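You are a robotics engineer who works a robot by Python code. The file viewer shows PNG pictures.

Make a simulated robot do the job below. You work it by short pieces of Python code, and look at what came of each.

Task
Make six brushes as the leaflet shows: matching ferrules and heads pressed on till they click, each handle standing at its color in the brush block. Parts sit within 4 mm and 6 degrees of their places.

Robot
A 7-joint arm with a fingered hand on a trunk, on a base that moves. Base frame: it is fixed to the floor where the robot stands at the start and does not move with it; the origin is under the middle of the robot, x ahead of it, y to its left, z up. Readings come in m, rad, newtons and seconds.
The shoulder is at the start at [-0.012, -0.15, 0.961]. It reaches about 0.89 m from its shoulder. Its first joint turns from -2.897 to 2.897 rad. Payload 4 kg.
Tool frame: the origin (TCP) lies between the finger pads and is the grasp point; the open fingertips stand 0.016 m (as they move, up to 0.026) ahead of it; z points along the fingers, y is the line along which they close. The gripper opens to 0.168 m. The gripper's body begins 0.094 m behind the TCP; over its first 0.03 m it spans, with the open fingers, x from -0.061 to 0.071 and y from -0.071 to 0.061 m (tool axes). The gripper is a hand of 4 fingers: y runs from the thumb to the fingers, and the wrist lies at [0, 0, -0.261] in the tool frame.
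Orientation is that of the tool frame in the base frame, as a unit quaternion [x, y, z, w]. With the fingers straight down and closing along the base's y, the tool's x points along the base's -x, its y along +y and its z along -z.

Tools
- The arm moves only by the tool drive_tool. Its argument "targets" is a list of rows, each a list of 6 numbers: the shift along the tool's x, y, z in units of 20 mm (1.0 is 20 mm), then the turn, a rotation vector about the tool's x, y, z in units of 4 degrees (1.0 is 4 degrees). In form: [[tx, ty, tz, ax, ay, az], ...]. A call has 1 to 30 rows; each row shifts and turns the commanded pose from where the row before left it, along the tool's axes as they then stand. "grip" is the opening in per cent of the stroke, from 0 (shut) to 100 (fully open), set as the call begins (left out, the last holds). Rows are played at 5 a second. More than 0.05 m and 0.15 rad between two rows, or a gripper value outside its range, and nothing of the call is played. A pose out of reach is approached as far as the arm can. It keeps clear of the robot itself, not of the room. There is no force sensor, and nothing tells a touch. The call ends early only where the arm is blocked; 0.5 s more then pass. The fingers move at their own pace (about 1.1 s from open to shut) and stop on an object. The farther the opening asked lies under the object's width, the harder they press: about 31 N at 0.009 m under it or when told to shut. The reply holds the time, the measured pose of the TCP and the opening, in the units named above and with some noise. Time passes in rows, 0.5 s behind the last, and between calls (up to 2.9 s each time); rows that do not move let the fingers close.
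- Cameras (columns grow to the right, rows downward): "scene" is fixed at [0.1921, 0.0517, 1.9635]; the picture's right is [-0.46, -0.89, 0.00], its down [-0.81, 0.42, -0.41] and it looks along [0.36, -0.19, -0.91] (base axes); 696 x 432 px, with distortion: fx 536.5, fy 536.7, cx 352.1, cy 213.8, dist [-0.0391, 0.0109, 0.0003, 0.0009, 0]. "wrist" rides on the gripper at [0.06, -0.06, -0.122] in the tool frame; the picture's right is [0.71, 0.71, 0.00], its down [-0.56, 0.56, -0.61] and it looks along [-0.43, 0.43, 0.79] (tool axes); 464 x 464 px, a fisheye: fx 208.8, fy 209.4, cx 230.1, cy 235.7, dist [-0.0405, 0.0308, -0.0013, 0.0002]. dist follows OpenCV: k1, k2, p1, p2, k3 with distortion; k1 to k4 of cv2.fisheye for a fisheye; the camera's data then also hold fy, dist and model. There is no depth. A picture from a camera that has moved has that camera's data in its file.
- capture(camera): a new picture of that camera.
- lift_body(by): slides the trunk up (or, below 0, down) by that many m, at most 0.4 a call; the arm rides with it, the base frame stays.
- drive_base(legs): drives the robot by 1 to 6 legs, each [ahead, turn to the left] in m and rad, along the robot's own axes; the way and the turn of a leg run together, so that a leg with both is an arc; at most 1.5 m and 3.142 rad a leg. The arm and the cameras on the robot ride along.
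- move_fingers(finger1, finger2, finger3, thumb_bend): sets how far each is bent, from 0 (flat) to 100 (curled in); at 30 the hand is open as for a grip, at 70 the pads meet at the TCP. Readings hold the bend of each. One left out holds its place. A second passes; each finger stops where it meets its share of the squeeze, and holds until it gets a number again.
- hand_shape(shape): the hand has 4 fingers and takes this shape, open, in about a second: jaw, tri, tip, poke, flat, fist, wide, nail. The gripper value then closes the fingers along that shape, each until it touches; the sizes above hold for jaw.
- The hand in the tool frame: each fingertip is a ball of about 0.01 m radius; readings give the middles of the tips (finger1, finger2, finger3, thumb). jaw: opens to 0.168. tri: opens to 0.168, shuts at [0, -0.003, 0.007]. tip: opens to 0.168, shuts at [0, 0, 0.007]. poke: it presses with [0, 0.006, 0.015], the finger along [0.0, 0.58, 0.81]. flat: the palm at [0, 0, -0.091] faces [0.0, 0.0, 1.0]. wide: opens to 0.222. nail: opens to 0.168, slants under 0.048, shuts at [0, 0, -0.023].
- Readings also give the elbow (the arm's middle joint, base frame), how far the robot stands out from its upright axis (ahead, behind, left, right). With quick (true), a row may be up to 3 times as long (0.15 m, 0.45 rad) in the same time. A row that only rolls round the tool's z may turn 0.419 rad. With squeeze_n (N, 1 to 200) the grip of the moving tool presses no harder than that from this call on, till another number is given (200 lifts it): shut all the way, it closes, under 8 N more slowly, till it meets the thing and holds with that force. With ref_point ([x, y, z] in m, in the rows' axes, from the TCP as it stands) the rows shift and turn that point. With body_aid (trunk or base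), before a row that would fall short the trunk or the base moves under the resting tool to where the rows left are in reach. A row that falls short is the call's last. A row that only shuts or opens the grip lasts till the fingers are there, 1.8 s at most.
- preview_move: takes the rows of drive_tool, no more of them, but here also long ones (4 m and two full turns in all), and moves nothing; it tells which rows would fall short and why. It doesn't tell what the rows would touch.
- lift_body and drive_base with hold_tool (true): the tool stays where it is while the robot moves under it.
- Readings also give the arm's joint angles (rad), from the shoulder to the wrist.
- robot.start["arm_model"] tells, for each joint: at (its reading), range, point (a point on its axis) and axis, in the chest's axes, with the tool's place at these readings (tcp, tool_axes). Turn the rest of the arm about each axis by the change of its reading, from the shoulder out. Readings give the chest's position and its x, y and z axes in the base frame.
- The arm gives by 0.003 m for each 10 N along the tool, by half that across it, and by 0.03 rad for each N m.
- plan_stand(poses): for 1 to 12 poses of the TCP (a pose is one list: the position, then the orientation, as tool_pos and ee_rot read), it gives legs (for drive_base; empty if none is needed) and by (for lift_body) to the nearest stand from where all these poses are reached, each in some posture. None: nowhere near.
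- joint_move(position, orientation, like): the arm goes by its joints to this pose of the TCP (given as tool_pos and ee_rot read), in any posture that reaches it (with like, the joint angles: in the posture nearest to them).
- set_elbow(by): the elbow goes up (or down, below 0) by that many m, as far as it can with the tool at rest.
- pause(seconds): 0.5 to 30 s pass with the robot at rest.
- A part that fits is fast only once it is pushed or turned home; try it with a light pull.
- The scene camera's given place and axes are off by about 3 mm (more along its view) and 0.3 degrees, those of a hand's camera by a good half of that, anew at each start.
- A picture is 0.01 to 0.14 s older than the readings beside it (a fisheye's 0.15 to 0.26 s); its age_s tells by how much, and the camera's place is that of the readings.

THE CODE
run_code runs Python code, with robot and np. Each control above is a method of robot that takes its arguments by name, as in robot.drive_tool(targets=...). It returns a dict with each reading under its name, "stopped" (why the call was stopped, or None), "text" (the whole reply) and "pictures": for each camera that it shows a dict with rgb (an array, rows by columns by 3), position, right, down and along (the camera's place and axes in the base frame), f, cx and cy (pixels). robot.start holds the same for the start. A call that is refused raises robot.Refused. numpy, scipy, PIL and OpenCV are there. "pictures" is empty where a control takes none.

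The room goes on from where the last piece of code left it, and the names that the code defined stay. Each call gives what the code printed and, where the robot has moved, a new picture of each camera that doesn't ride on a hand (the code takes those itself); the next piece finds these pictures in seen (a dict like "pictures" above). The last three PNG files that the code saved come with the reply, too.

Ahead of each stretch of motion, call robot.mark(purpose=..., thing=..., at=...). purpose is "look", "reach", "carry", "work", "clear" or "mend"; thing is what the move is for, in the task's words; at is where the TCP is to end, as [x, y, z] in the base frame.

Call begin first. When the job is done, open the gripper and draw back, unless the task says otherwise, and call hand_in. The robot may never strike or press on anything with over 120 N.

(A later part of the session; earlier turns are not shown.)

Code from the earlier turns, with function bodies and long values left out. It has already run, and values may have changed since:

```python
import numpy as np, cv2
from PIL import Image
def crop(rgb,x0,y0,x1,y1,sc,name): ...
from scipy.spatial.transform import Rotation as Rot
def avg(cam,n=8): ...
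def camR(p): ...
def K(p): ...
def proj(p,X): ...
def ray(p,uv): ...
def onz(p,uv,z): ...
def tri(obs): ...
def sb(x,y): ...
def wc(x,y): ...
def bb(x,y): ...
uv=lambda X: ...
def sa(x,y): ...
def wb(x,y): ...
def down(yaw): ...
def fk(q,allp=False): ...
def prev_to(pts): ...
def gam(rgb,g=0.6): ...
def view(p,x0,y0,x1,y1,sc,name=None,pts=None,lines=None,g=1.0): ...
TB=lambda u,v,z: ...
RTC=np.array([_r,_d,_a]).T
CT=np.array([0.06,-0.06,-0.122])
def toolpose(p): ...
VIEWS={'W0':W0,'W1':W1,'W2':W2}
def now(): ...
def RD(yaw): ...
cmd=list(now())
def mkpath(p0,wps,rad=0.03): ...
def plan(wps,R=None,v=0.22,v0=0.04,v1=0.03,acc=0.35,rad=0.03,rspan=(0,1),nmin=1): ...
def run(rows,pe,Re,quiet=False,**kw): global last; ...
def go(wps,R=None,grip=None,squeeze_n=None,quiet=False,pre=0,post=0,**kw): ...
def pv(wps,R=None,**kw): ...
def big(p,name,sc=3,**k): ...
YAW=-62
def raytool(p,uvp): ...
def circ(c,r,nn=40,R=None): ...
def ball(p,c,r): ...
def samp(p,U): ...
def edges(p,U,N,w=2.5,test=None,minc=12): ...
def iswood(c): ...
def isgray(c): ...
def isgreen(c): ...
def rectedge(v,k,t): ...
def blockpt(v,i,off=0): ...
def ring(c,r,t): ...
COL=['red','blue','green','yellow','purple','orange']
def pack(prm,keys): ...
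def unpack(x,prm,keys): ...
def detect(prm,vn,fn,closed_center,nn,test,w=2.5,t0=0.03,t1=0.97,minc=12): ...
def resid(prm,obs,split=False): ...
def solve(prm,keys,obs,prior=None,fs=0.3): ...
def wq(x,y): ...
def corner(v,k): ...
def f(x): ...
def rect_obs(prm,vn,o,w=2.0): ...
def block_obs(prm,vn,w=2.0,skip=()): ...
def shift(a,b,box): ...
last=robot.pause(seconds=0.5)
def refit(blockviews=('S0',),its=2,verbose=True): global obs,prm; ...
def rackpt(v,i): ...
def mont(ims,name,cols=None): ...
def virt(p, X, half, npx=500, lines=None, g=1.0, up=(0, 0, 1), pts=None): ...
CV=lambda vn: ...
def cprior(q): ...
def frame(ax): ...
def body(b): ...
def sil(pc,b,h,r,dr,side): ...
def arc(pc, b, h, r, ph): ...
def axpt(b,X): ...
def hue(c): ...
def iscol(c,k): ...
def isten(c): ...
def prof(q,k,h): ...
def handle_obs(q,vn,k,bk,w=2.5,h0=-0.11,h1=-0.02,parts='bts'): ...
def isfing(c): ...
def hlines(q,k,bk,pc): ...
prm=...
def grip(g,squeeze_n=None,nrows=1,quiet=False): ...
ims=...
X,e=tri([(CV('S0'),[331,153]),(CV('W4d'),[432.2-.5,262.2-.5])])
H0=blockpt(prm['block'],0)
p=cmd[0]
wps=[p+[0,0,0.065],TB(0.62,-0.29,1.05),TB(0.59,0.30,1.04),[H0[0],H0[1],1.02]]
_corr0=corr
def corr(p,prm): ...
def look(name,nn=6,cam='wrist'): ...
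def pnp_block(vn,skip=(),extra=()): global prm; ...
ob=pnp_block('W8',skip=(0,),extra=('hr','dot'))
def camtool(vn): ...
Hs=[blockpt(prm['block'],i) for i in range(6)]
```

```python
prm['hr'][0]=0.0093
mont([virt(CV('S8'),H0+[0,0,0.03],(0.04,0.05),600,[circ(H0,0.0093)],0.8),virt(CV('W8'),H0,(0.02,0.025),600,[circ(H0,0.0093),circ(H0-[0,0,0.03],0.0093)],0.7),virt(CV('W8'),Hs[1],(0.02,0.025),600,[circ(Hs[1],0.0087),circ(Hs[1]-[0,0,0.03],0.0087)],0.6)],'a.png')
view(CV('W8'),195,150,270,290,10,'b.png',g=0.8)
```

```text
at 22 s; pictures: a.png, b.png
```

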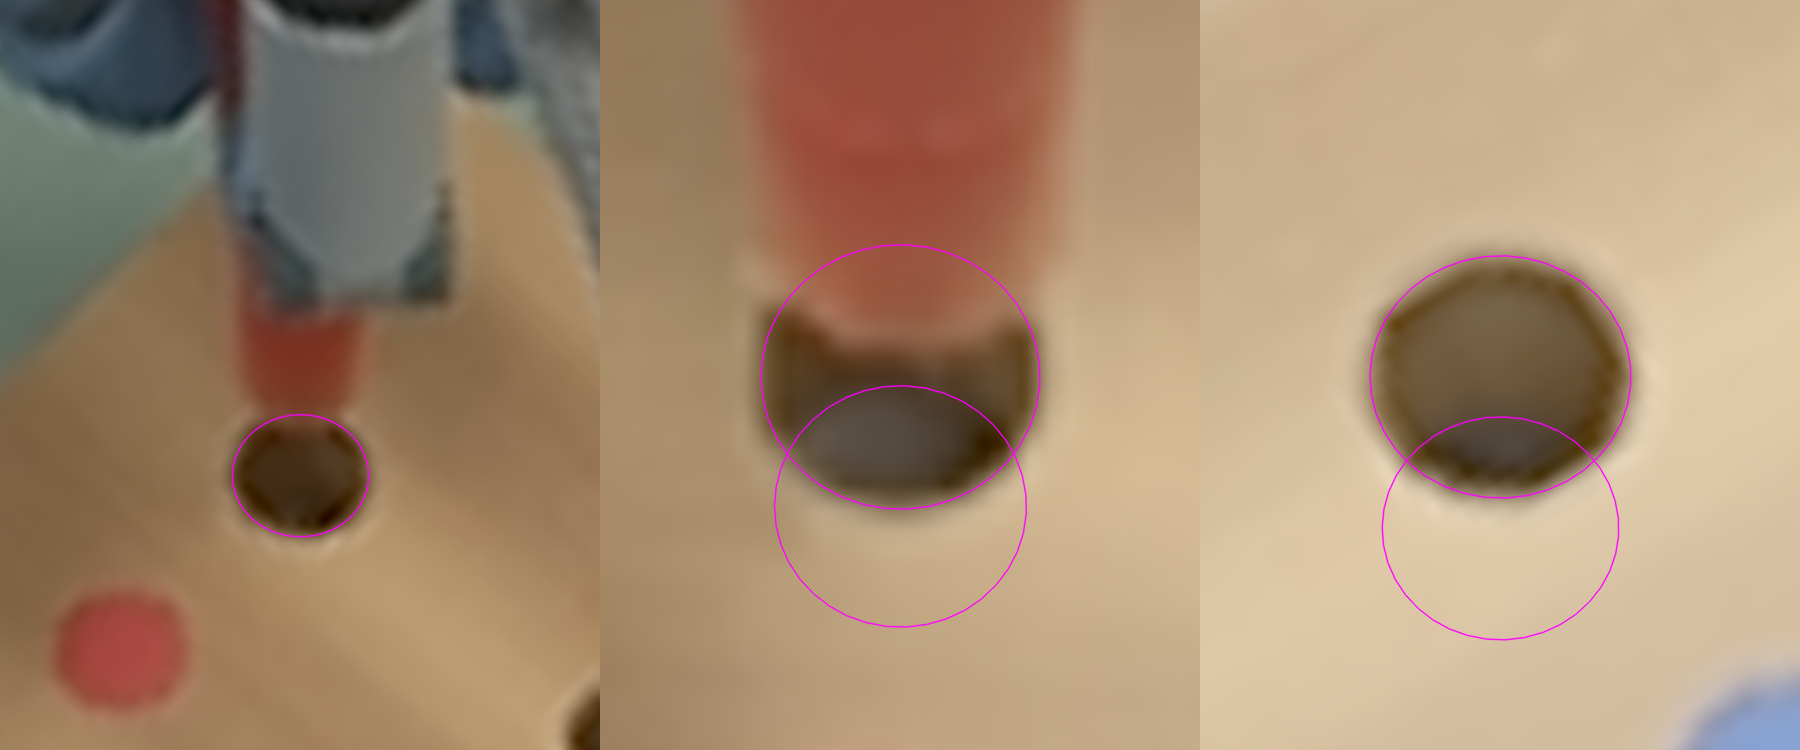

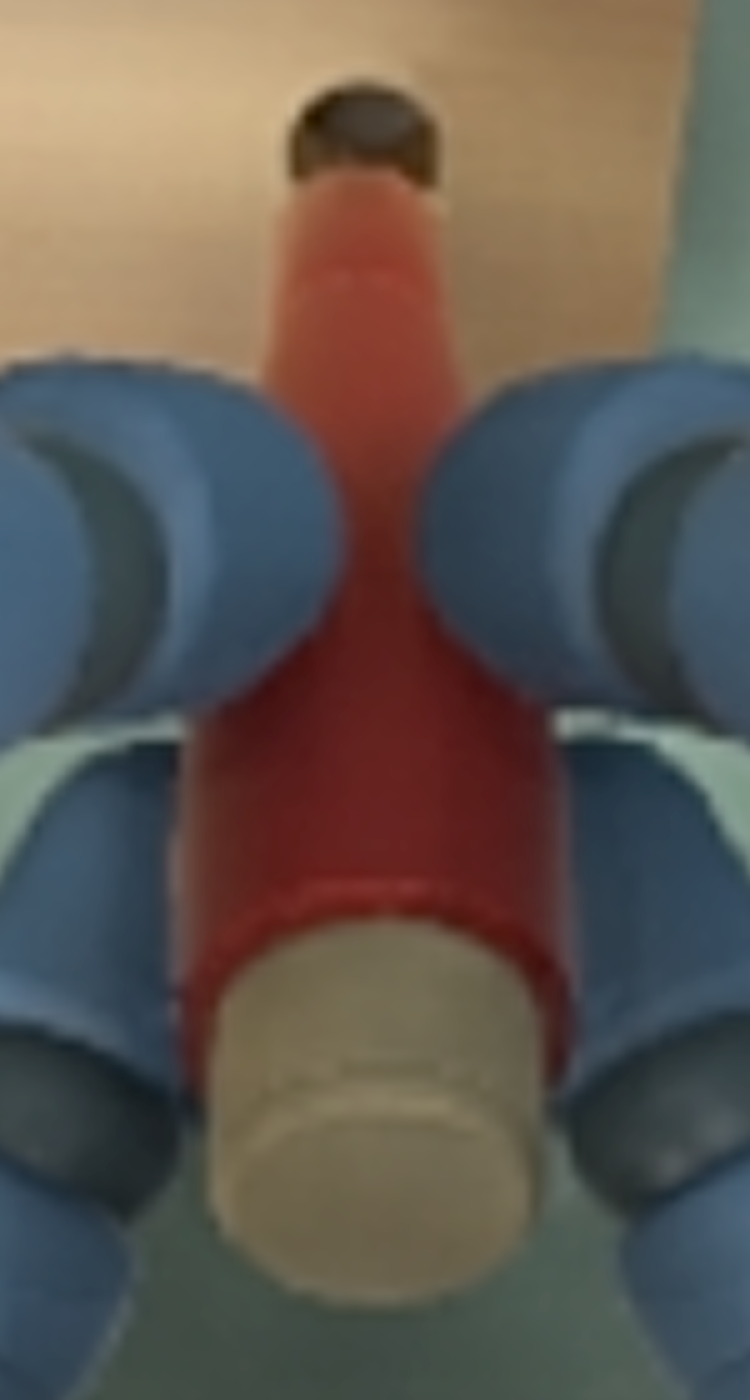

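```python
def foot_obs(q,vn,k,bk,w=2.5):
    out=[]; pc=corr(VIEWS[vn],q); cen=lambda q,X: axpt(q[bk],X)
    tst=lambda ci,co: (hue(ci)[:,1]>0.45)&(np.linalg.norm(ci/ci.sum(1)[:,None]-co/co.sum(1)[:,None],axis=1)>0.04)&~isfing(co)&~isfing(ci)
    for side in (1,-1):
        fn=lambda q,t,side=side: sil(pc,q[bk],-q['f'+k][1]+0.004+0.018*t,q['f'+k][0]+0*t,0,side)
        out.append(detect(q,vn,fn,cen,12,tst,w,minc=8)); out[-1]['name']=(vn,k,'foot')
    fn=lambda q,t: arc(pc,q[bk],-q['f'+k][1]+0.001,q['f'+k][0],(t-.5)*1.5)
    out.append(detect(q,vn,fn,cen,10,tst,w,minc=8)); out[-1]['name']=(vn,k,'end')
    return [o for o in out if len(o['t'])>=3]
def flines(q,k,bk,pc):
    b=q[bk]; h=np.linspace(-q['f'+k][1],-0.112,5); a=np.linspace(0,2*np.pi,40); r=q['f'+k][0]
    return [sil(pc,b,h,r+0*h,0,1),sil(pc,b,h,r+0*h,0,-1),arc(pc,b,-q['f'+k][1]+0.001,r,a)]
Pt,Rt=camtool('W8')
q=dict(prm); q['bx']=np.r_[Pt+[0,0,0.043],0,0]; q['fred']=np.array([0.008,0.14]); q['tred']=np.array([0.0099,0.0125])
for w in (4,2.5,2):
    ob=handle_obs(q,'W8','red','bx',w)+foot_obs(q,'W8','red','bx',w)+foot_obs(q,'S8','red','bx',w)
    q,sd=solve(q,['bx','fred','tred'],ob,lambda q:np.r_[q['bx'][3:]/0.1,(q['tred']-[0.0099,0.013])/0.001*0.3])
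print(q['bx'],sd['bx'],q['fred'],sd['fred'],q['tred'],[(o['name'][0],o['name'][2],len(o['t']),round(float(np.median(r)),2)) for o,r in zip(ob,resid(q,ob,True))])
o,F=body(q['bx']); tipc=o-F[:,2]*q['fred'][1]; print('foot-hole mm',(tipc-H0)*1e3,'axis at fingers - tcp',(axpt(q['bx'],(Pt-[0,0,0.006])[None])[0]-Pt)*1e3,'top-tcp',(o-Pt)*1e3)
mont([virt(CV(v),H0+[0,0,0.08],(0.03,0.07),500,hlines(q,'red','bx',CV(v))+flines(q,'red','bx',CV(v)),0.8) for v in ('W8','S8')],'a.png')
```

```text
[ 0.6904  0.2463  1.063   0.037  -0.0012] [0.001  0.0003 0.0009 0.0081 0.0024] [0.0081 0.1398] [0.0001 0.0011] [0.0101 0.013 ] [('W8', 'body', 3, 0.08), ('W8', 'ten', 5, -0.01), ('W8', 'body', 13, 0.05), ('W8', 'top', 12, 0.0), ('W8', 'sh', 12, -0.01), ('W8', 'foot', 12, -0.11), ('W8', 'foot', 12, -0.16), ('W8', 'end', 10, -0.11), ('S8', 'foot', 11, 0.24), ('S8', 'foot', 12, 0.18), ('S8', 'end', 10, 0.07)]
foot-hole mm [-1.4985 -0.2336 30.7413] axis at fingers - tcp [ 2.3879 -1.3437 -6.0899] top-tcp [ 4.1364 -1.3984 41.1655]
at 22 s; pictures: a.png
```

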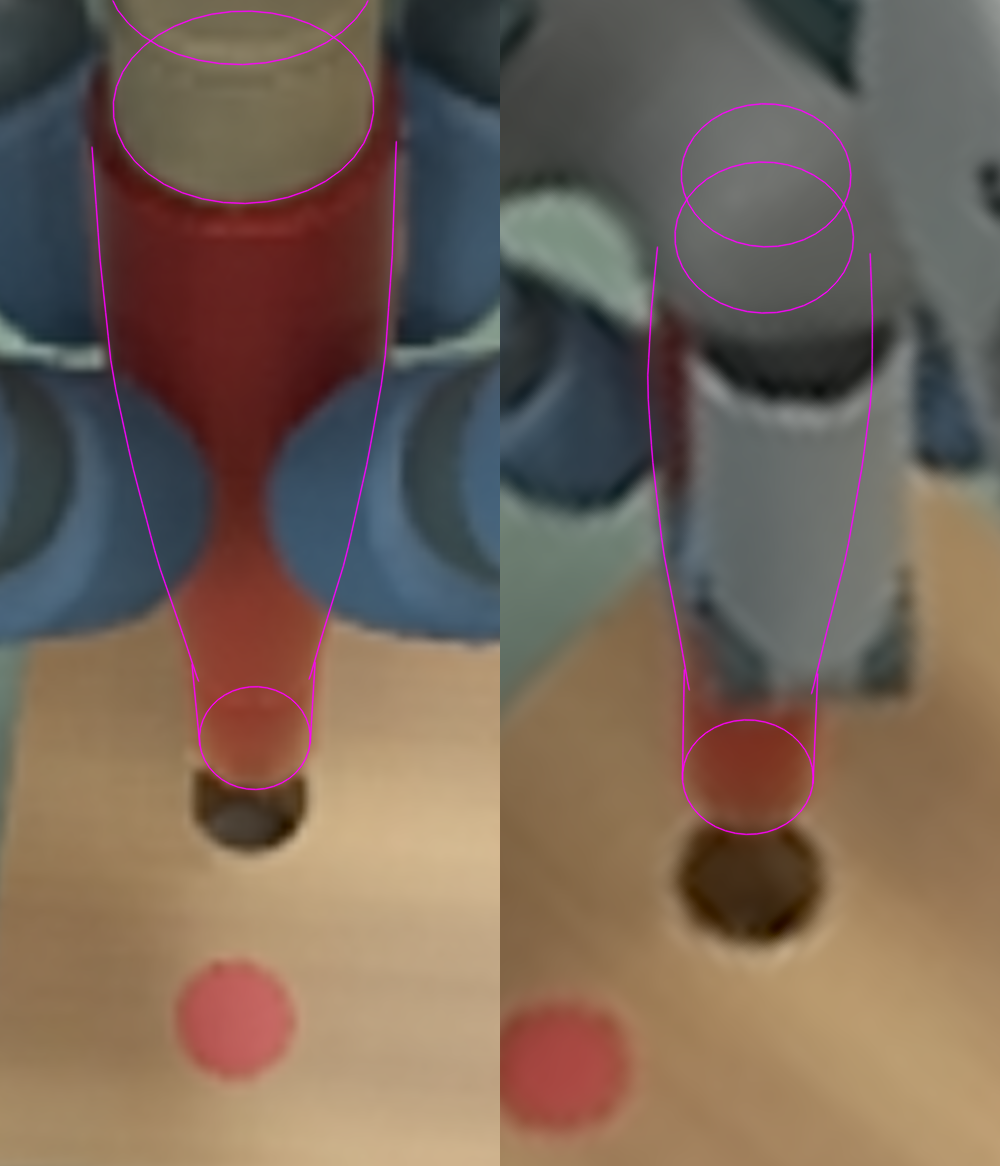

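```python
prm['fred']=q['fred']; prm['tred']=q['tred']
def aligned(vn,pt,axis,target,gain=1.0):
    Pt,Rt=camtool(vn); cp,cR=VIEWS[vn]['cmd']
    rv=np.cross(axis,[0,0,1.])*gain; D=Rot.from_rotvec(rv)
    Pn=target+D.apply(Pt-pt)
    return cp+(Pn-Pt),D*cR
Pn,Rn=aligned('W8',tipc,F[:,2],H0+[0,0,0.004]); print(Pn)
go([Pn],Rn,v=0.06,post=2)
W9=look('W9'); S9=look('S9',8,'scene')
def held_handle(vn,k,i,sv=None,top=0.042,skip=None,free=(),show=True,b0=None):
    pnp_block(vn,skip=tuple(range(i+1)) if skip is None else skip)
    Pt,Rt=camtool(vn); ax=-Rt.apply([0,0,1.]); gc=Pt+Rt.apply(GC)
    q=dict(prm); q['bx']=np.r_[gc+ax*(top+0.006),ax[:2]] if b0 is None else b0
    pr=lambda q:np.r_[(q['bx'][3:]-ax[:2])/0.1,(axpt(q['bx'],gc[None])[0]-gc)[:2]/0.001*0.5,(q['t'+k]-prm['t'+k])/0.001*0.3]
    for w in (5,3,2.5,2):
        ob=handle_obs(q,vn,k,'bx',w)+foot_obs(q,vn,k,'bx',w)+(foot_obs(q,sv,k,'bx',min(w,2)) if sv else [])
        q,sd=solve(q,['bx']+list(free),ob,pr)
    o,F=body(q['bx']); tipc=o-F[:,2]*q['f'+k][1]
    print([(o_['name'][0],o_['name'][2],len(o_['t']),round(float(np.median(r)),2)) for o_,r in zip(ob,resid(q,ob,True))],q['f'+k],q['t'+k])
    print('tilt deg',np.degrees(q['bx'][3:]).round(2),'foot-hole mm',((tipc-Hs[i])*1e3).round(2),'axis-gc',((axpt(q['bx'],gc[None])[0]-gc)*1e3).round(2),'top-tcp',((o-Pt)[2]*1e3).round(1),'true-cmd',((Pt-VIEWS[vn]['cmd'][0])*1e3).round(2))
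    if show: mont([virt(CV(v),Hs[i]+[0,0,0.06],(0.03,0.07),450,hlines(q,k,'bx',CV(v))+flines(q,k,'bx',CV(v)),0.8) for v in [vn]+([sv] if sv else [])]+[virt(CV(v),Hs[i],(0.018,0.042),450,None,0.8) for v in [vn]+([sv] if sv else [])],'a.png')
    return tipc,F[:,2],q
GC=Rt.inv().apply([0.0022,-0.0009,-0.006]); print(GC)
tipc,axs,q=held_handle('W9','red',0,'S9',b0=np.r_[H0+[0,0,0.144],0,0])
```

```text
[0.6846 0.247  0.9932]
n 5 t 23.2 stop None pos [0.6852 0.2465 0.9949] err mm [ 0.6 -0.6  1.7] rot err [ 0.07 -0.2  -0.07] read-cam [ 1.9  0.1 -0.7] w 0.0205
   q [-0.211, -0.826, 1.136, 0.312, -0.304, 1.669, 0.581] chest z 1.1081 tips [[18.6, -0.1, 5.7], [0.2, 18.7, 5.9], [-18.3, 0.3, 5.6], [-0.5, -17.9, 5.8]]
[-0.0018  0.0015  0.006 ]
pnp W9 dt mm [-1.01  2.79 -0.76] dr deg [-0.31 -0.12  0.1 ] n 14 mad 0.083
[('W9', 'ten', 4, 0.02), ('W9', 'body', 17, 0.24), ('W9', 'top', 12, -0.18), ('W9', 'sh', 12, -0.06), ('W9', 'foot', 12, -1.43), ('W9', 'foot', 12, -1.04), ('W9', 'end', 10, -0.0), ('S9', 'end', 10, -0.2)] [0.0081 0.1398] [0.0101 0.013 ]
tilt deg [ 1.44 -0.32] foot-hole mm [-3.13  1.36  3.28] axis-gc [-1.01 -0.34  0.02] top-tcp 41.1 true-cmd [-0.09  1.73  1.21]
at 23 s; pictures: scene, a.png
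```

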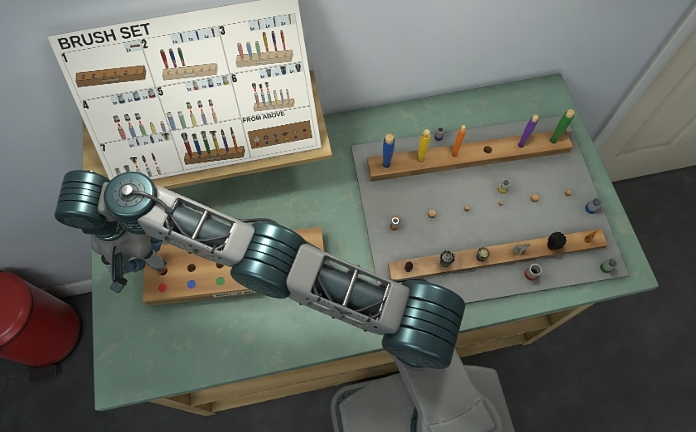

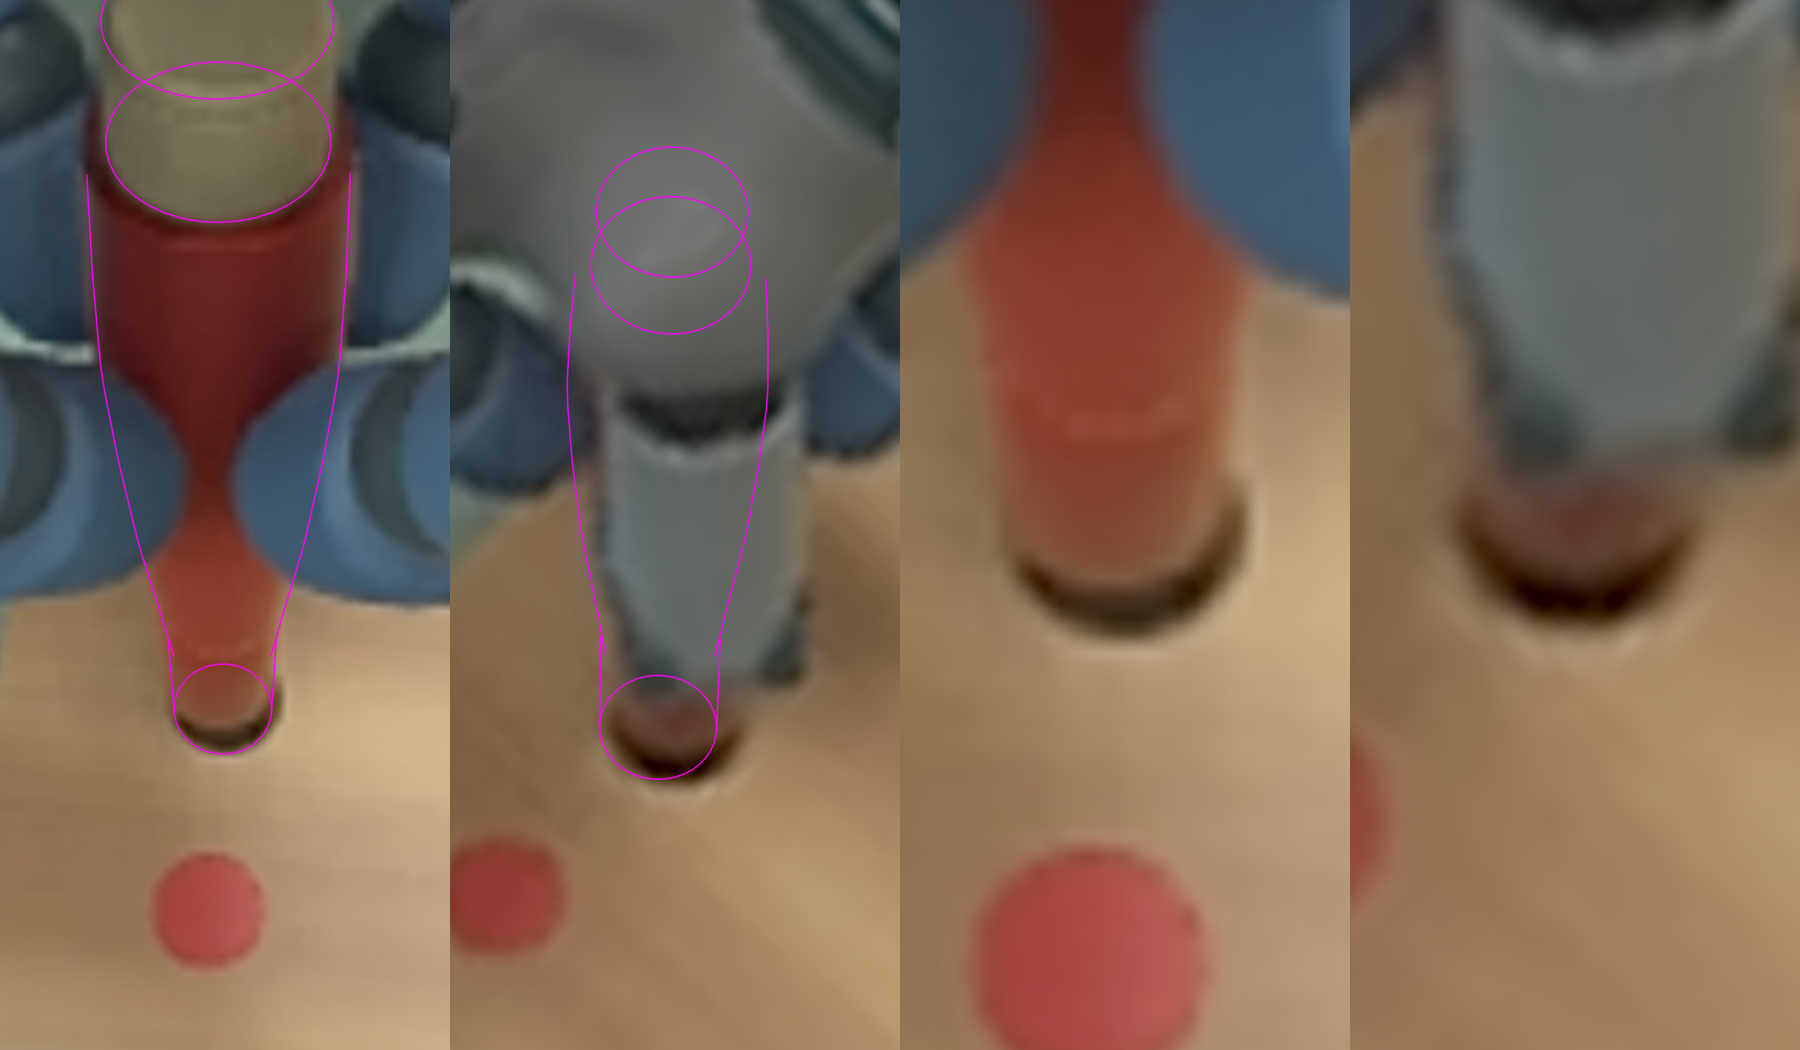

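```python
print('in-hand shift px',shift(VIEWS['W8'],VIEWS['W9'],(212,232,252,275)),shift(VIEWS['W8'],VIEWS['W9'],(224,172,238,188)))
def carry_pose(b,v0,v1):
    a,c=CV(v0),CV(v1); Ra,Rc=camR(a),camR(c); o,F=body(b)
    o2=c['position']+Rc@Ra.T@(o-a['position']); z=Rc@Ra.T@F[:,2]; return np.r_[o2,z[:2]/z[2]]
b8=np.array([0.6904,0.2463,1.063,0.037,-0.0012]); b9=carry_pose(b8,'W8','W9')
o,F=body(b9); tipc=o-F[:,2]*0.1398; print(np.degrees(b9[3:]),(tipc-H0)*1e3)
q['bx']=b9
mont([virt(CV(v),H0,(0.018,0.025),600,flines(q,'red','bx',CV(v))+[circ(H0,0.0093)],0.8) for v in ('W9','S9')],'a.png')
```

```text
Traceback (most recent call last):
  File "code29", line 2, in <module>
    print('in-hand shift px',shift(VIEWS['W8'],VIEWS['W9'],(212,232,252,275)),shift(VIEWS['W8'],VIEWS['W9'],(224,172,238,188)))
                                                                              ~~~~~^^^^^^^^^^^^^^^^^^^^^^^^^^^^^^^^^^^^^^^^^^^
  File "code16", line 6, in shift
    M=np.eye(2,3,dtype=np.float32); cv2.findTransformECC(A,B,M,cv2.MOTION_TRANSLATION); return M[:,2]
                                    ~~~~~~~~~~~~~~~~~~~~^^^^^^^^^^^^^^^^^^^^^^^^^^^^^^
cv2.error: OpenCV(4.12.0) /io/opencv/modules/video/src/ecc.cpp:589: error: (-7:Iterations do not converge) The algorithm stopped before its convergence. The correlation is going to be minimized. Images may be uncorrelated or non-overlapped in function 'findTransformECC'
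at 23 s; pictures: none, as the robot has not moved
```

```python
print('in-hand shift px',shift(VIEWS['W8'],VIEWS['W9'],(212,232,252,275)))
def carry_pose(b,v0,v1):
    a,c=CV(v0),CV(v1); Ra,Rc=camR(a),camR(c); o,F=body(b)
    o2=c['position']+Rc@Ra.T@(o-a['position']); z=Rc@Ra.T@F[:,2]; return np.r_[o2,z[:2]/z[2]]
b8=np.array([0.6904,0.2463,1.063,0.037,-0.0012]); b9=carry_pose(b8,'W8','W9')
o,F=body(b9); tipc=o-F[:,2]*0.1398; print(np.degrees(b9[3:]),(tipc-H0)*1e3)
q['bx']=b9
mont([virt(CV(v),H0,(0.018,0.025),600,flines(q,'red','bx',CV(v))+[circ(H0,0.0093)],0.8) for v in ('W9','S9')],'a.png')
```

```text
in-hand shift px [-0.0529  0.1821]
[-0.3025 -0.0447] [0.9162 0.8151 3.3936]
at 23 s; pictures: a.png
```

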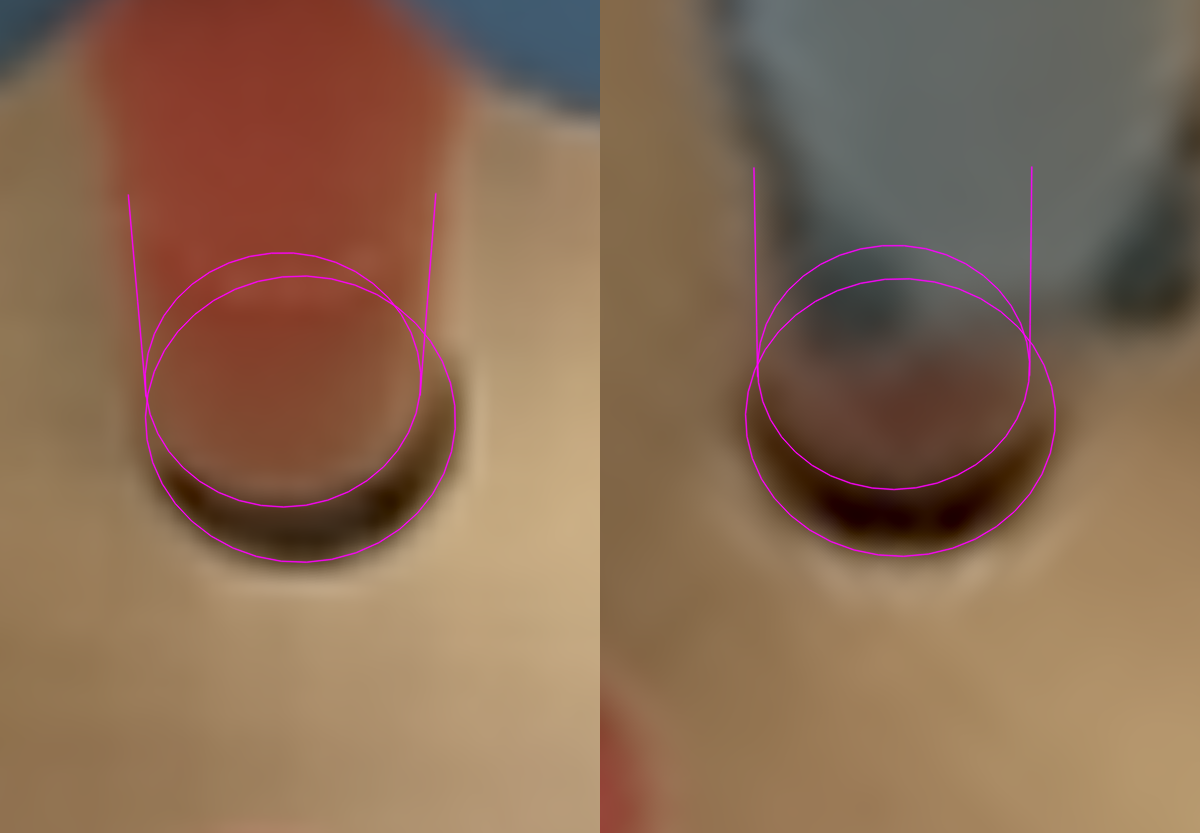

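```python
p=cmd[0]+[-0.001,-0.0009,0]
go([p-[0,0,0.001],p-[0,0,0.016]],v=0.03,v0=0.01,v1=0.02,rad=0.001,post=1)
W10=look('W10'); pnp_block('W10',skip=(0,))
print('in-hand shift px',shift(VIEWS['W8'],VIEWS['W10'],(212,232,252,275)))
b=carry_pose(b8,'W8','W10'); o,F=body(b); tipc=o-F[:,2]*0.1398; print(np.degrees(b[3:]),(tipc-H0)*1e3); q['bx']=b
mont([virt(CV('W10'),H0+[0,0,0.05],(0.03,0.07),450,hlines(q,'red','bx',CV('W10'))+flines(q,'red','bx',CV('W10')),0.8),virt(CV('W10'),H0,(0.018,0.042),450,None,0.8)],'a.png')
```

```text
n 4 t 24.2 stop None pos [0.6847 0.2468 0.978 ] err mm [1.1 0.7 0.8] rot err [-0.06  0.    0.01] read-cam [ 0.9 -0.7  0.6] w 0.0205
   q [-0.176, -0.862, 1.185, 0.278, -0.335, 1.656, 0.616] chest z 1.1081 tips [[18.6, -0.1, 5.7], [0.2, 18.7, 5.9], [-18.3, 0.3, 5.6], [-0.5, -17.9, 5.8]]
pnp W10 dt mm [-1.28  1.63 -1.24] dr deg [-0.2  -0.15  0.02] n 14 mad 0.075
in-hand shift px [-0.0419  0.2527]
[-0.1279 -0.0297] [ -0.1169   0.0895 -13.9458]
at 24 s; pictures: scene, a.png
```

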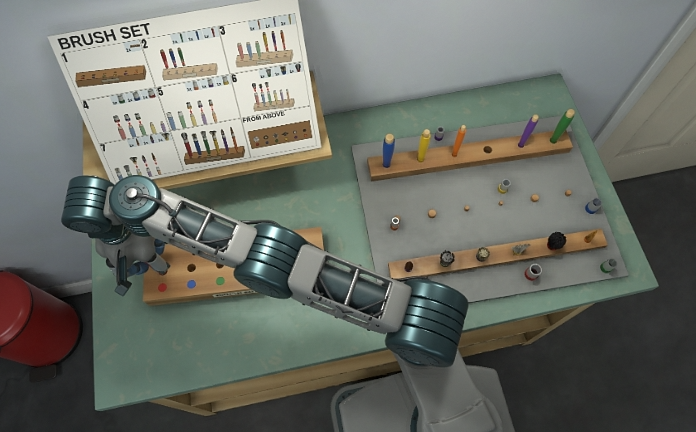

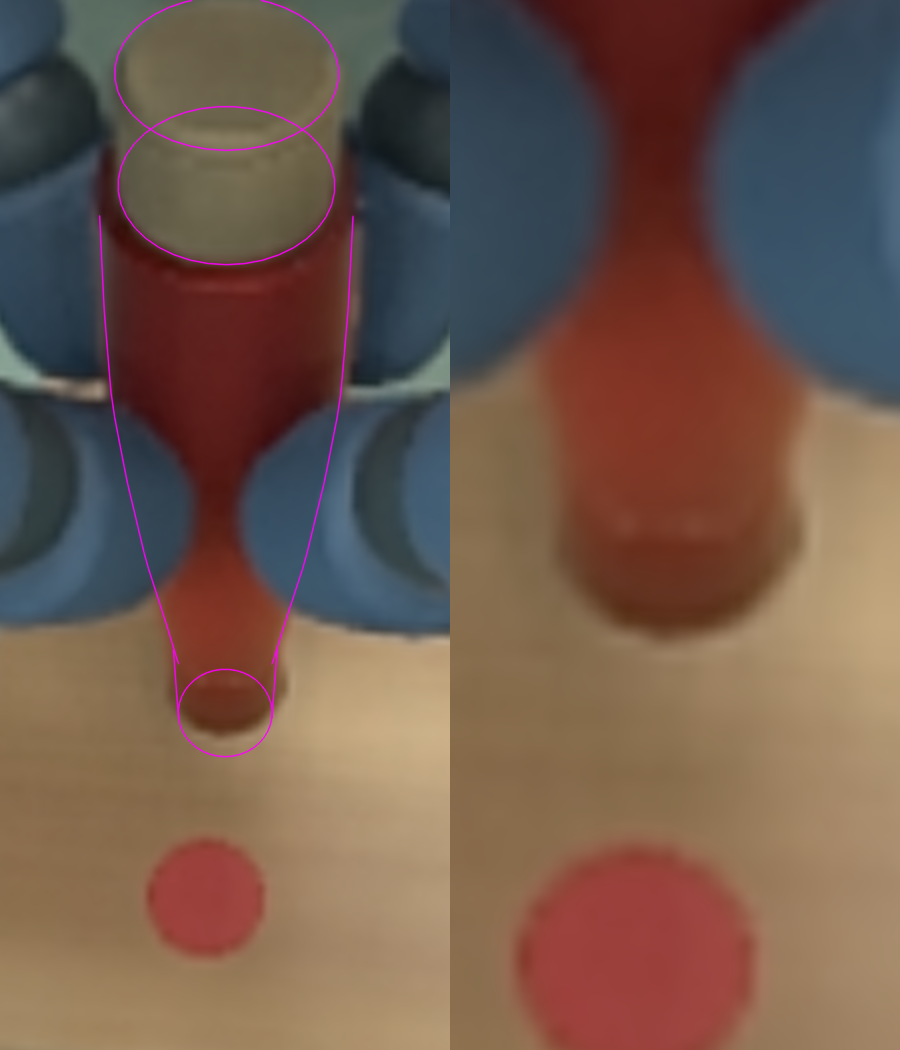

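```python
go([cmd[0]-[0,0,0.018]],v=0.04,v0=0.02,v1=0.01,post=1)
W11=look('W11'); pnp_block('W11',skip=(0,))
print('in-hand shift px',shift(VIEWS['W8'],VIEWS['W11'],(212,232,252,275)))
b=carry_pose(b8,'W8','W11'); o,F=body(b); tipc=o-F[:,2]*0.1398; print(np.degrees(b[3:]),(tipc-H0)*1e3,camtool('W11')[0]-cmd[0],camtool('W10')[0]-VIEWS['W10']['cmd'][0]); q['bx']=b
mont([virt(CV('W11'),H0+[0,0,0.06],(0.03,0.07),450,hlines(q,'red','bx',CV('W11'))+flines(q,'red','bx',CV('W11')),0.8),virt(CV('W11'),H0,(0.018,0.042),450,None,0.8)],'a.png')
```

```text
n 4 t 25.1 stop None pos [0.6845 0.2465 0.9625] err mm [0.9 0.3 3.2] rot err [ 0.14 -0.14 -0.07] read-cam [ 1.7 -0.8  1.6] w 0.0206
   q [-0.154, -0.887, 1.241, 0.225, -0.365, 1.651, 0.648] chest z 1.1084 tips [[18.6, -0.1, 5.7], [0.2, 18.7, 5.9], [-18.3, 0.3, 5.6], [-0.5, -17.9, 5.8]]
pnp W11 dt mm [-0.61  2.6   1.28] dr deg [-0.38 -0.07  0.02] n 12 mad 0.08
in-hand shift px [-0.0914  0.5488]
[-0.1851 -0.0541] [  0.24     0.3485 -27.0543] [0.0004 0.0022 0.0048] [ 0.0002  0.0019 -0.0001]
at 25 s; pictures: scene, a.png
```

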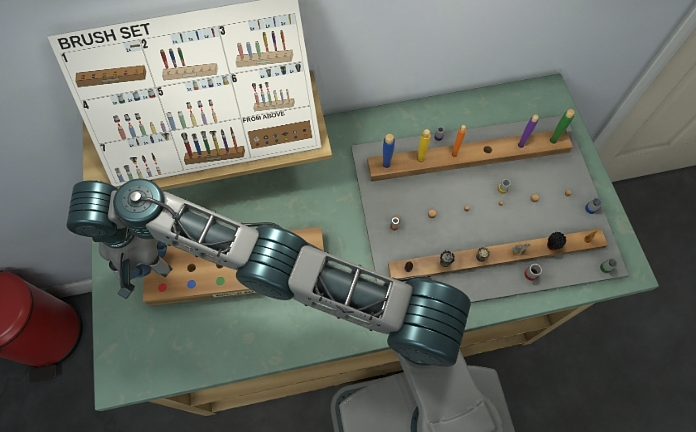

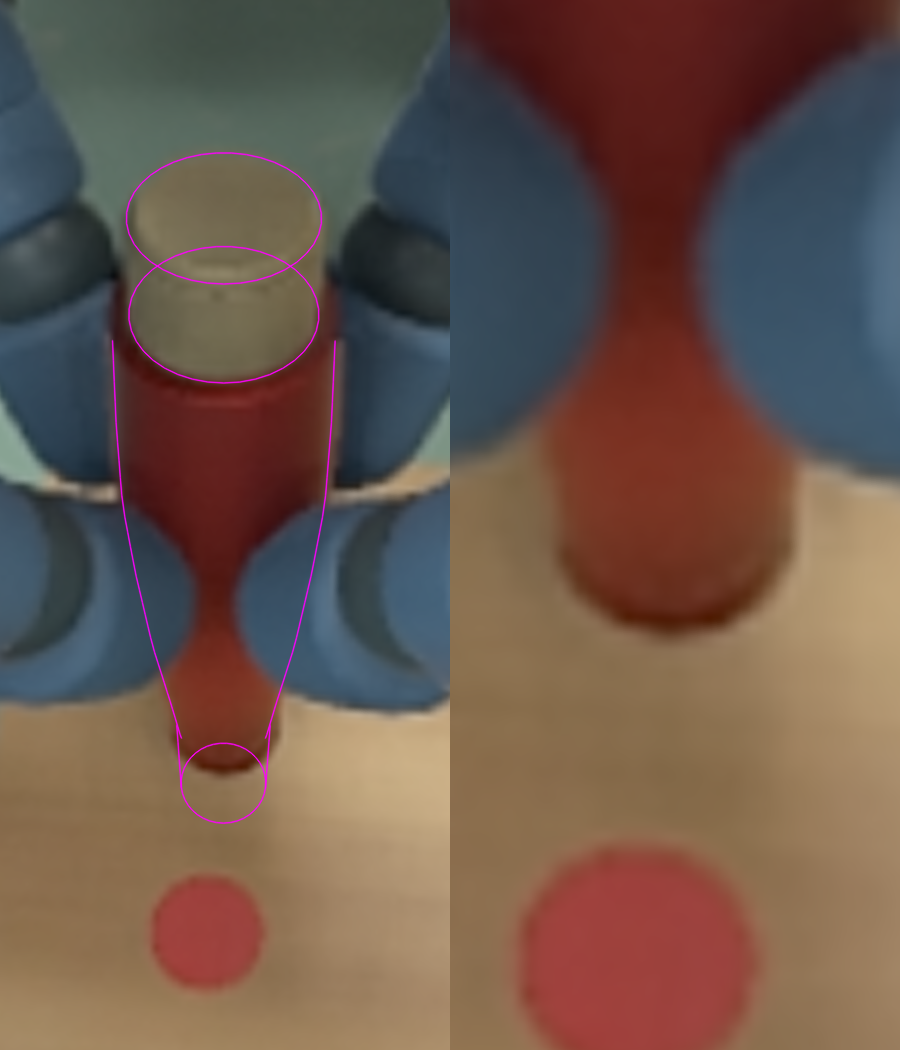

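```python
robot.mark(purpose='work',thing='red handle',at=[0.684,0.246,0.96])
go([cmd[0]-[0,0,0.004]],v=0.02,v0=0.01,v1=0.01,post=1)
W12=look('W12'); pnp_block('W12',skip=(0,))
print('in-hand shift px',shift(VIEWS['W8'],VIEWS['W12'],(212,232,252,275)))
b=carry_pose(b8,'W8','W12'); o,F=body(b); tipc=o-F[:,2]*0.1398; print(np.degrees(b[3:]),(tipc-H0)*1e3,camtool('W12')[0]-cmd[0])
```

```text
n 3 t 25.8 stop None pos [0.683  0.247  0.9624] err mm [-0.5  0.9  7.2] rot err [ 0.26 -0.22 -0.03] read-cam [ 3.  -0.9  1.4] w 0.0209
   q [-0.15, -0.89, 1.244, 0.218, -0.368, 1.651, 0.653] chest z 1.1084 tips [[18.6, -0.1, 5.7], [0.2, 18.7, 5.9], [-18.3, 0.3, 5.6], [-0.5, -17.9, 5.8]]
pnp W12 dt mm [0.23 1.87 0.04] dr deg [-0.28 -0.24  0.02] n 12 mad 0.071
in-hand shift px [0.3898 1.164 ]
[-0.4364 -0.2687] [  0.4505   0.7891 -28.1022] [0.0002 0.0022 0.0077]
at 26 s; pictures: scene
```

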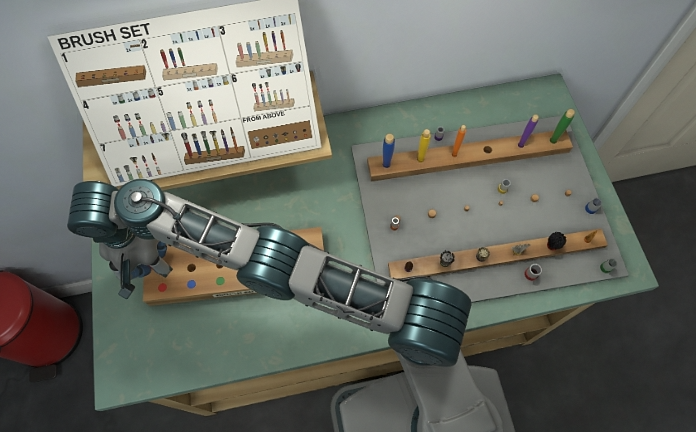

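```python
HV=['S0','W0','W4d','W5','W6']
for v in HV[1:]: prm['v'+v]=np.zeros(6)
for k in COL:
    prm['b'+k][3:]=0; prm['b'+k][2]=0.9995; prm['t'+k][1]=0.013
vk=['v'+v for v in HV[1:]]
hk=sum([['b'+k,'r'+k,'t'+k] for k in COL],[])
def pr(q):
    r=[np.r_[q[v][:3]/0.0013,q[v][3:]/0.003]*0.5 for v in vk]
    for k in COL: r.append(np.r_[np.diff(q['r'+k],2)/0.003,q['b'+k][3:]/0.004,(q['t'+k][1]-q['tred'][1])/0.0003,(q['b'+k][2]-q['bred'][2])/0.0003])
    r.append([(q['srack'][3]-0.482)/0.0005])
    return np.concatenate(r)
import time; t0=time.time()
for w in (3.5,2.5):
    ob=[]
    for v in HV:
        for k in COL: ob+=handle_obs(prm,v,k,'b'+k,w)
        for o in ('block','hrack','srack'): ob+=rect_obs(prm,v,o,w)
    prm,sd=solve(prm,vk+hk+['srack','hrack'],ob,pr)
    print(time.time()-t0)
for v in vk: print(v,np.round(prm[v][:3]*1e3,2),np.degrees(prm[v][3:]).round(2))
for k in COL: print(k,prm['b'+k],np.round(prm['r'+k]*1e3,1),prm['t'+k])
print(prm['srack'],prm['hrack'])
ims=[]
for k,v in (('blue','W5'),('green','W6'),('yellow','W6'),('purple','W0'),('orange','W0')):
    ims.append(virt(CV(v),prm['b'+k][:3]-[0,0,0.055],(0.025,0.075),350,hlines(prm,k,'b'+k,CV(v)),0.8))
mont(ims,'a.png')
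```

```text
132.0759449005127
398.38046503067017
vW0 [-0.1   0.12  0.37] [0.01 0.04 0.02]
vW4d [ 0.73  1.26 -0.2 ] [-0.07  0.04 -0.02]
vW5 [-0.68  0.32  0.05] [-0.11  0.08  0.07]
vW6 [ 0.62  1.8  -0.07] [0.01 0.11 0.04]
red [ 0.6274 -0.5241  0.9993 -0.0012 -0.    ] [ 7.8  9.  10.8 12.3 13.2 13.  12.1] [0.01   0.0126]
blue [ 0.7011 -0.2954  0.9994 -0.0002  0.0007] [ 7.6  9.  10.4 11.5 12.1 11.7 11.1] [0.009  0.0126]
green [ 0.5788 -0.6763  0.9993  0.0014  0.0008] [ 6.6  7.8  9.3 10.6 11.2 11.1 10.4] [0.0079 0.0127]
yellow [ 0.6768 -0.3717  0.9993 -0.0021  0.0008] [6.4 7.1 8.1 9.3 9.8 9.4 8.7] [0.0072 0.0127]
purple [ 0.603  -0.6001  0.9993  0.0001  0.0004] [4.9 6.3 7.6 8.4 8.9 8.8 8.4] [0.0054 0.0126]
orange [ 0.6523 -0.448   0.9994  0.0007  0.    ] [4.8 5.6 6.6 7.3 7.7 7.7 7.6] [0.0037 0.0126]
[ 0.6399 -0.4854 -0.3108  0.482   0.0501  0.8825] [ 0.4019 -0.4091 -0.3104  0.4823  0.0401  0.8712]
at 26 s; pictures: a.png
```

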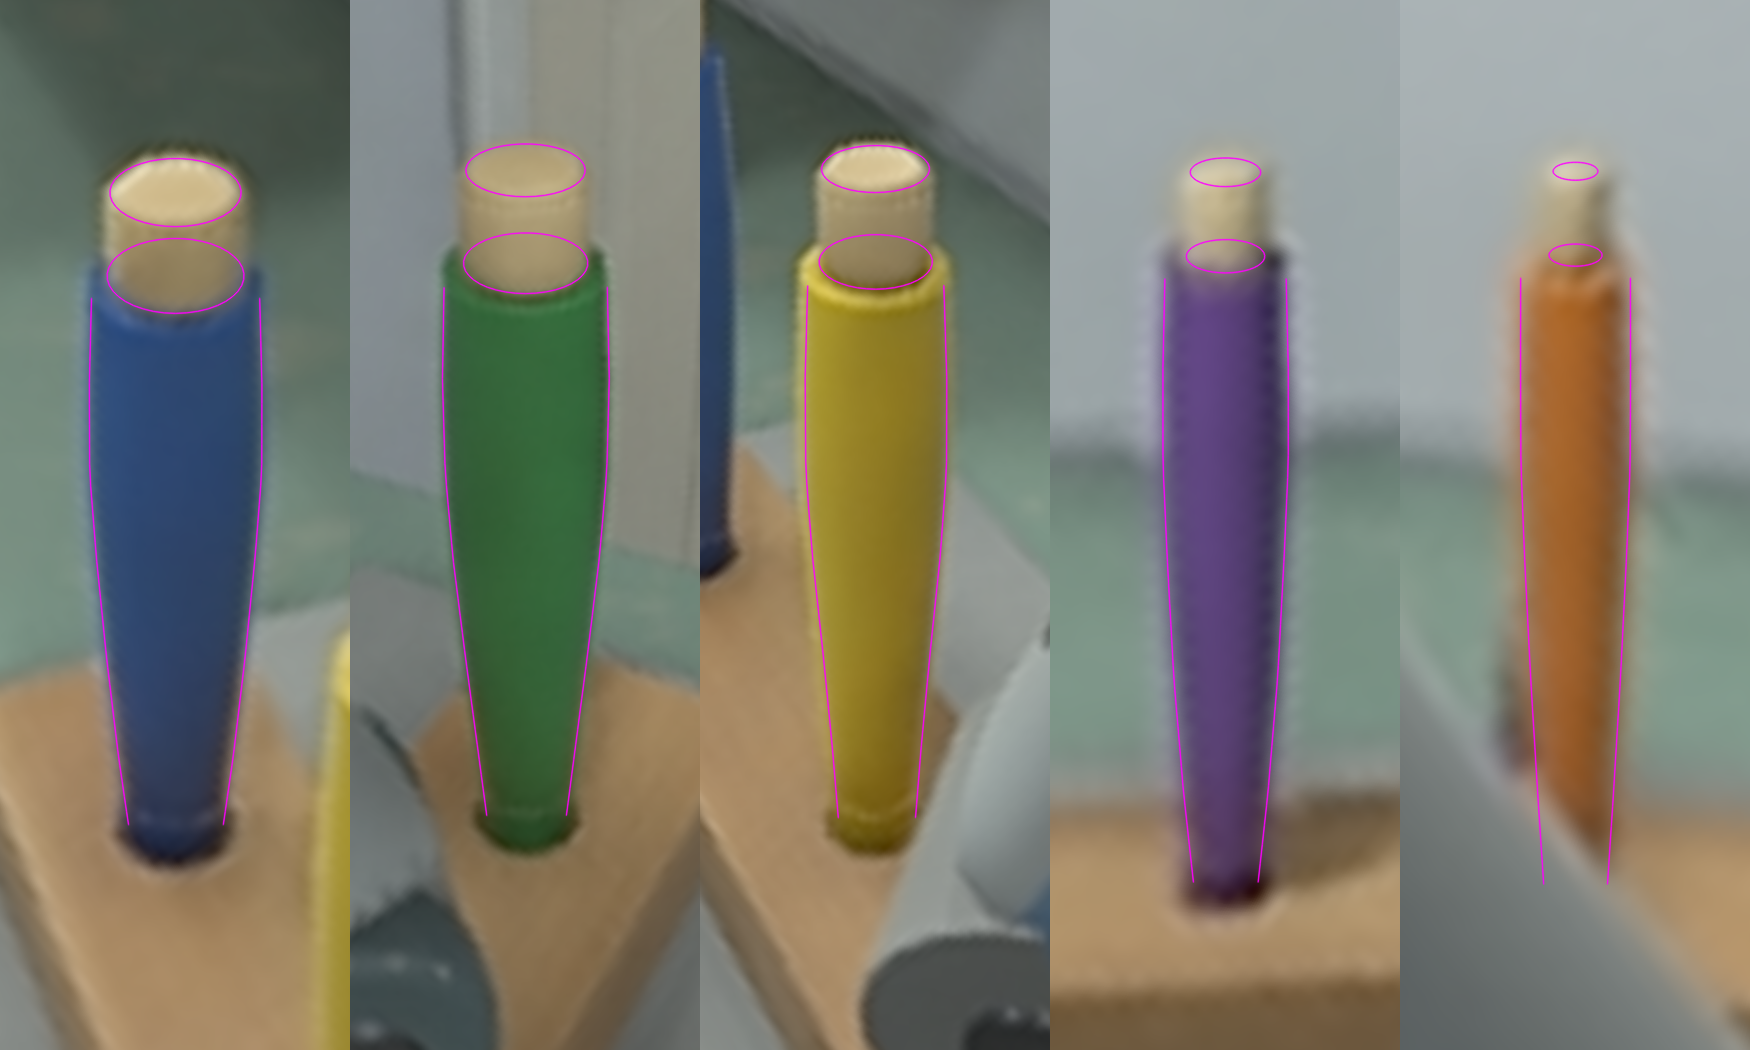

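```python
rr=np.array([7.9,9.1,10.9,12.4,13.2,13.0,12.2])*1e-3; ro=np.array([4.8,5.5,6.5,7.3,7.8,7.7,7.3])*1e-3
for i,k in enumerate(COL):
    prm['r'+k]=rr+(ro-rr)*i/5; prm['t'+k]=np.array([0.010-0.001*i,0.0128]); prm['f'+k]=np.array([prm['hr'][i]-0.0011,0.14])
print(prm['hr'])
OFF=np.array([0.0025,0.0006,0.001])
def L3(x): return [float(round(v,4)) for v in x]
def to_handle(k,zg=0.961,R=None,via=()):
    b=prm['b'+k][:3]; G=np.array([b[0],b[1],zg])-OFF; p=cmd[0]
    R=RD(YAW) if R is None else R
    robot.mark(purpose='clear',thing='handle',at=L3([p[0],p[1],1.04]))
    ub,vb=uv(G)[0][:2]
    wps=[np.array([p[0],p[1],1.045]),TB(0.60,max(vb+0.03,-0.25),1.055),np.array([G[0],G[1],1.04]),G]
    rows,pe,Re=plan(wps,R,rad=[0.02,0.10,0.02],v0=0.015,rspan=(0.12,0.85))
    return rows,pe,Re,G
def run_split(rows,pe,Re,nfirst,mark2,post=2,**kw):
    # first rows under the current mark, the rest under mark2
    P,R=cmd[0].copy(),cmd[1]
    for r in rows[:nfirst]:
        P=P+R.apply(np.array(r[:3])*0.02); R=R*Rot.from_rotvec(np.array(r[3:])*4,degrees=True)
    r=run(rows[:nfirst],P,R,quiet=True,**kw)
    if r['stopped']: return r
    robot.mark(**mark2)
    return run(rows[nfirst:]+[[0.]*6]*post,pe,Re)
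rows,pe,Re,G=to_handle('blue'); print(len(rows),robot.preview_move(targets=rows)['text'].split('\n')[0])
p=cmd[0]
robot.mark(purpose='clear',thing='red handle',at=L3([p[0],p[1],1.035]))
go([[p[0],p[1],1.033]],grip=32,v0=0.01,v1=0.08,acc=0.3)
robot.mark(purpose='reach',thing='blue handle',at=L3(G))
go([[p[0]-0.01,p[1]-0.03,1.05],TB(0.60,-0.07,1.055),[G[0],G[1],1.04],G],RD(YAW),rad=[0.02,0.10,0.02],rspan=(0.05,0.8),post=2)
def standing(vn,k,b0=None):
    Pt,Rt=camtool(vn); gc=Pt+Rt.apply(GC)
    q=dict(prm); q['bx']=prm['b'+k].copy() if b0 is None else b0
    for w in (5,3,2):
        ob=handle_obs(q,vn,k,'bx',w)
        q,sd=solve(q,['bx'],ob,lambda q:np.r_[q['bx'][3:]/0.004,(q['bx'][2]-0.9993)/0.002*0.5])
    d=axpt(q['bx'],gc[None])[0]-gc
    print([(o_['name'][2],len(o_['t']),round(float(np.median(r)),2)) for o_,r in zip(ob,resid(q,ob,True))])
    print(q['bx'],'axis-gc mm',(d*1e3).round(2),'top-tcp',(q['bx'][2]-Pt[2]).round(4))
    Image.fromarray(virt(CV(vn),q['bx'][:3]-[0,0,0.05],(0.04,0.07),500,hlines(q,k,'bx',CV(vn)),0.8)).save('a.png')
    return d
look('B1'); d=standing('B1','blue')
```

```text
[0.0093 0.0087 0.0081 0.0073 0.0065 0.0057]
21 every row is in reach
n 4 t 27.1 stop None pos [0.6839 0.2464 1.0341] err mm [0.4 0.2 1.1] rot err [-0.02 -0.02 -0.02] read-cam [-0.8  1.4 -1.6] w 0.0554
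   q [-0.304, -0.726, 1.012, 0.405, -0.222, 1.698, 0.494] chest z 1.1079 tips [[36.4, 0.0, 6.9], [-0.2, 36.2, 6.1], [-35.5, -0.1, 6.2], [-0.4, -35.5, 6.4]]
n 21 t 31.4 stop None pos [ 0.6994 -0.2953  0.9611] err mm [0.8 0.6 1.1] rot err [-0.26  0.04  0.24] read-cam [ 1.  -0.9  0.6] w 0.0554
   q [1.073, -1.223, 1.138, 0.428, -0.841, 1.578, 0.232] chest z 1.1079 tips [[36.4, 0.0, 6.9], [-0.2, 36.2, 6.1], [-35.5, -0.1, 6.2], [-0.4, -35.5, 6.4]]
[('sh', 3, 0.03)]
[ 0.7014 -0.2958  0.9993  0.      0.    ] axis-gc mm [-0.17  0.47 -0.  ] top-tcp 0.0382
at 31 s; pictures: scene, a.png
```

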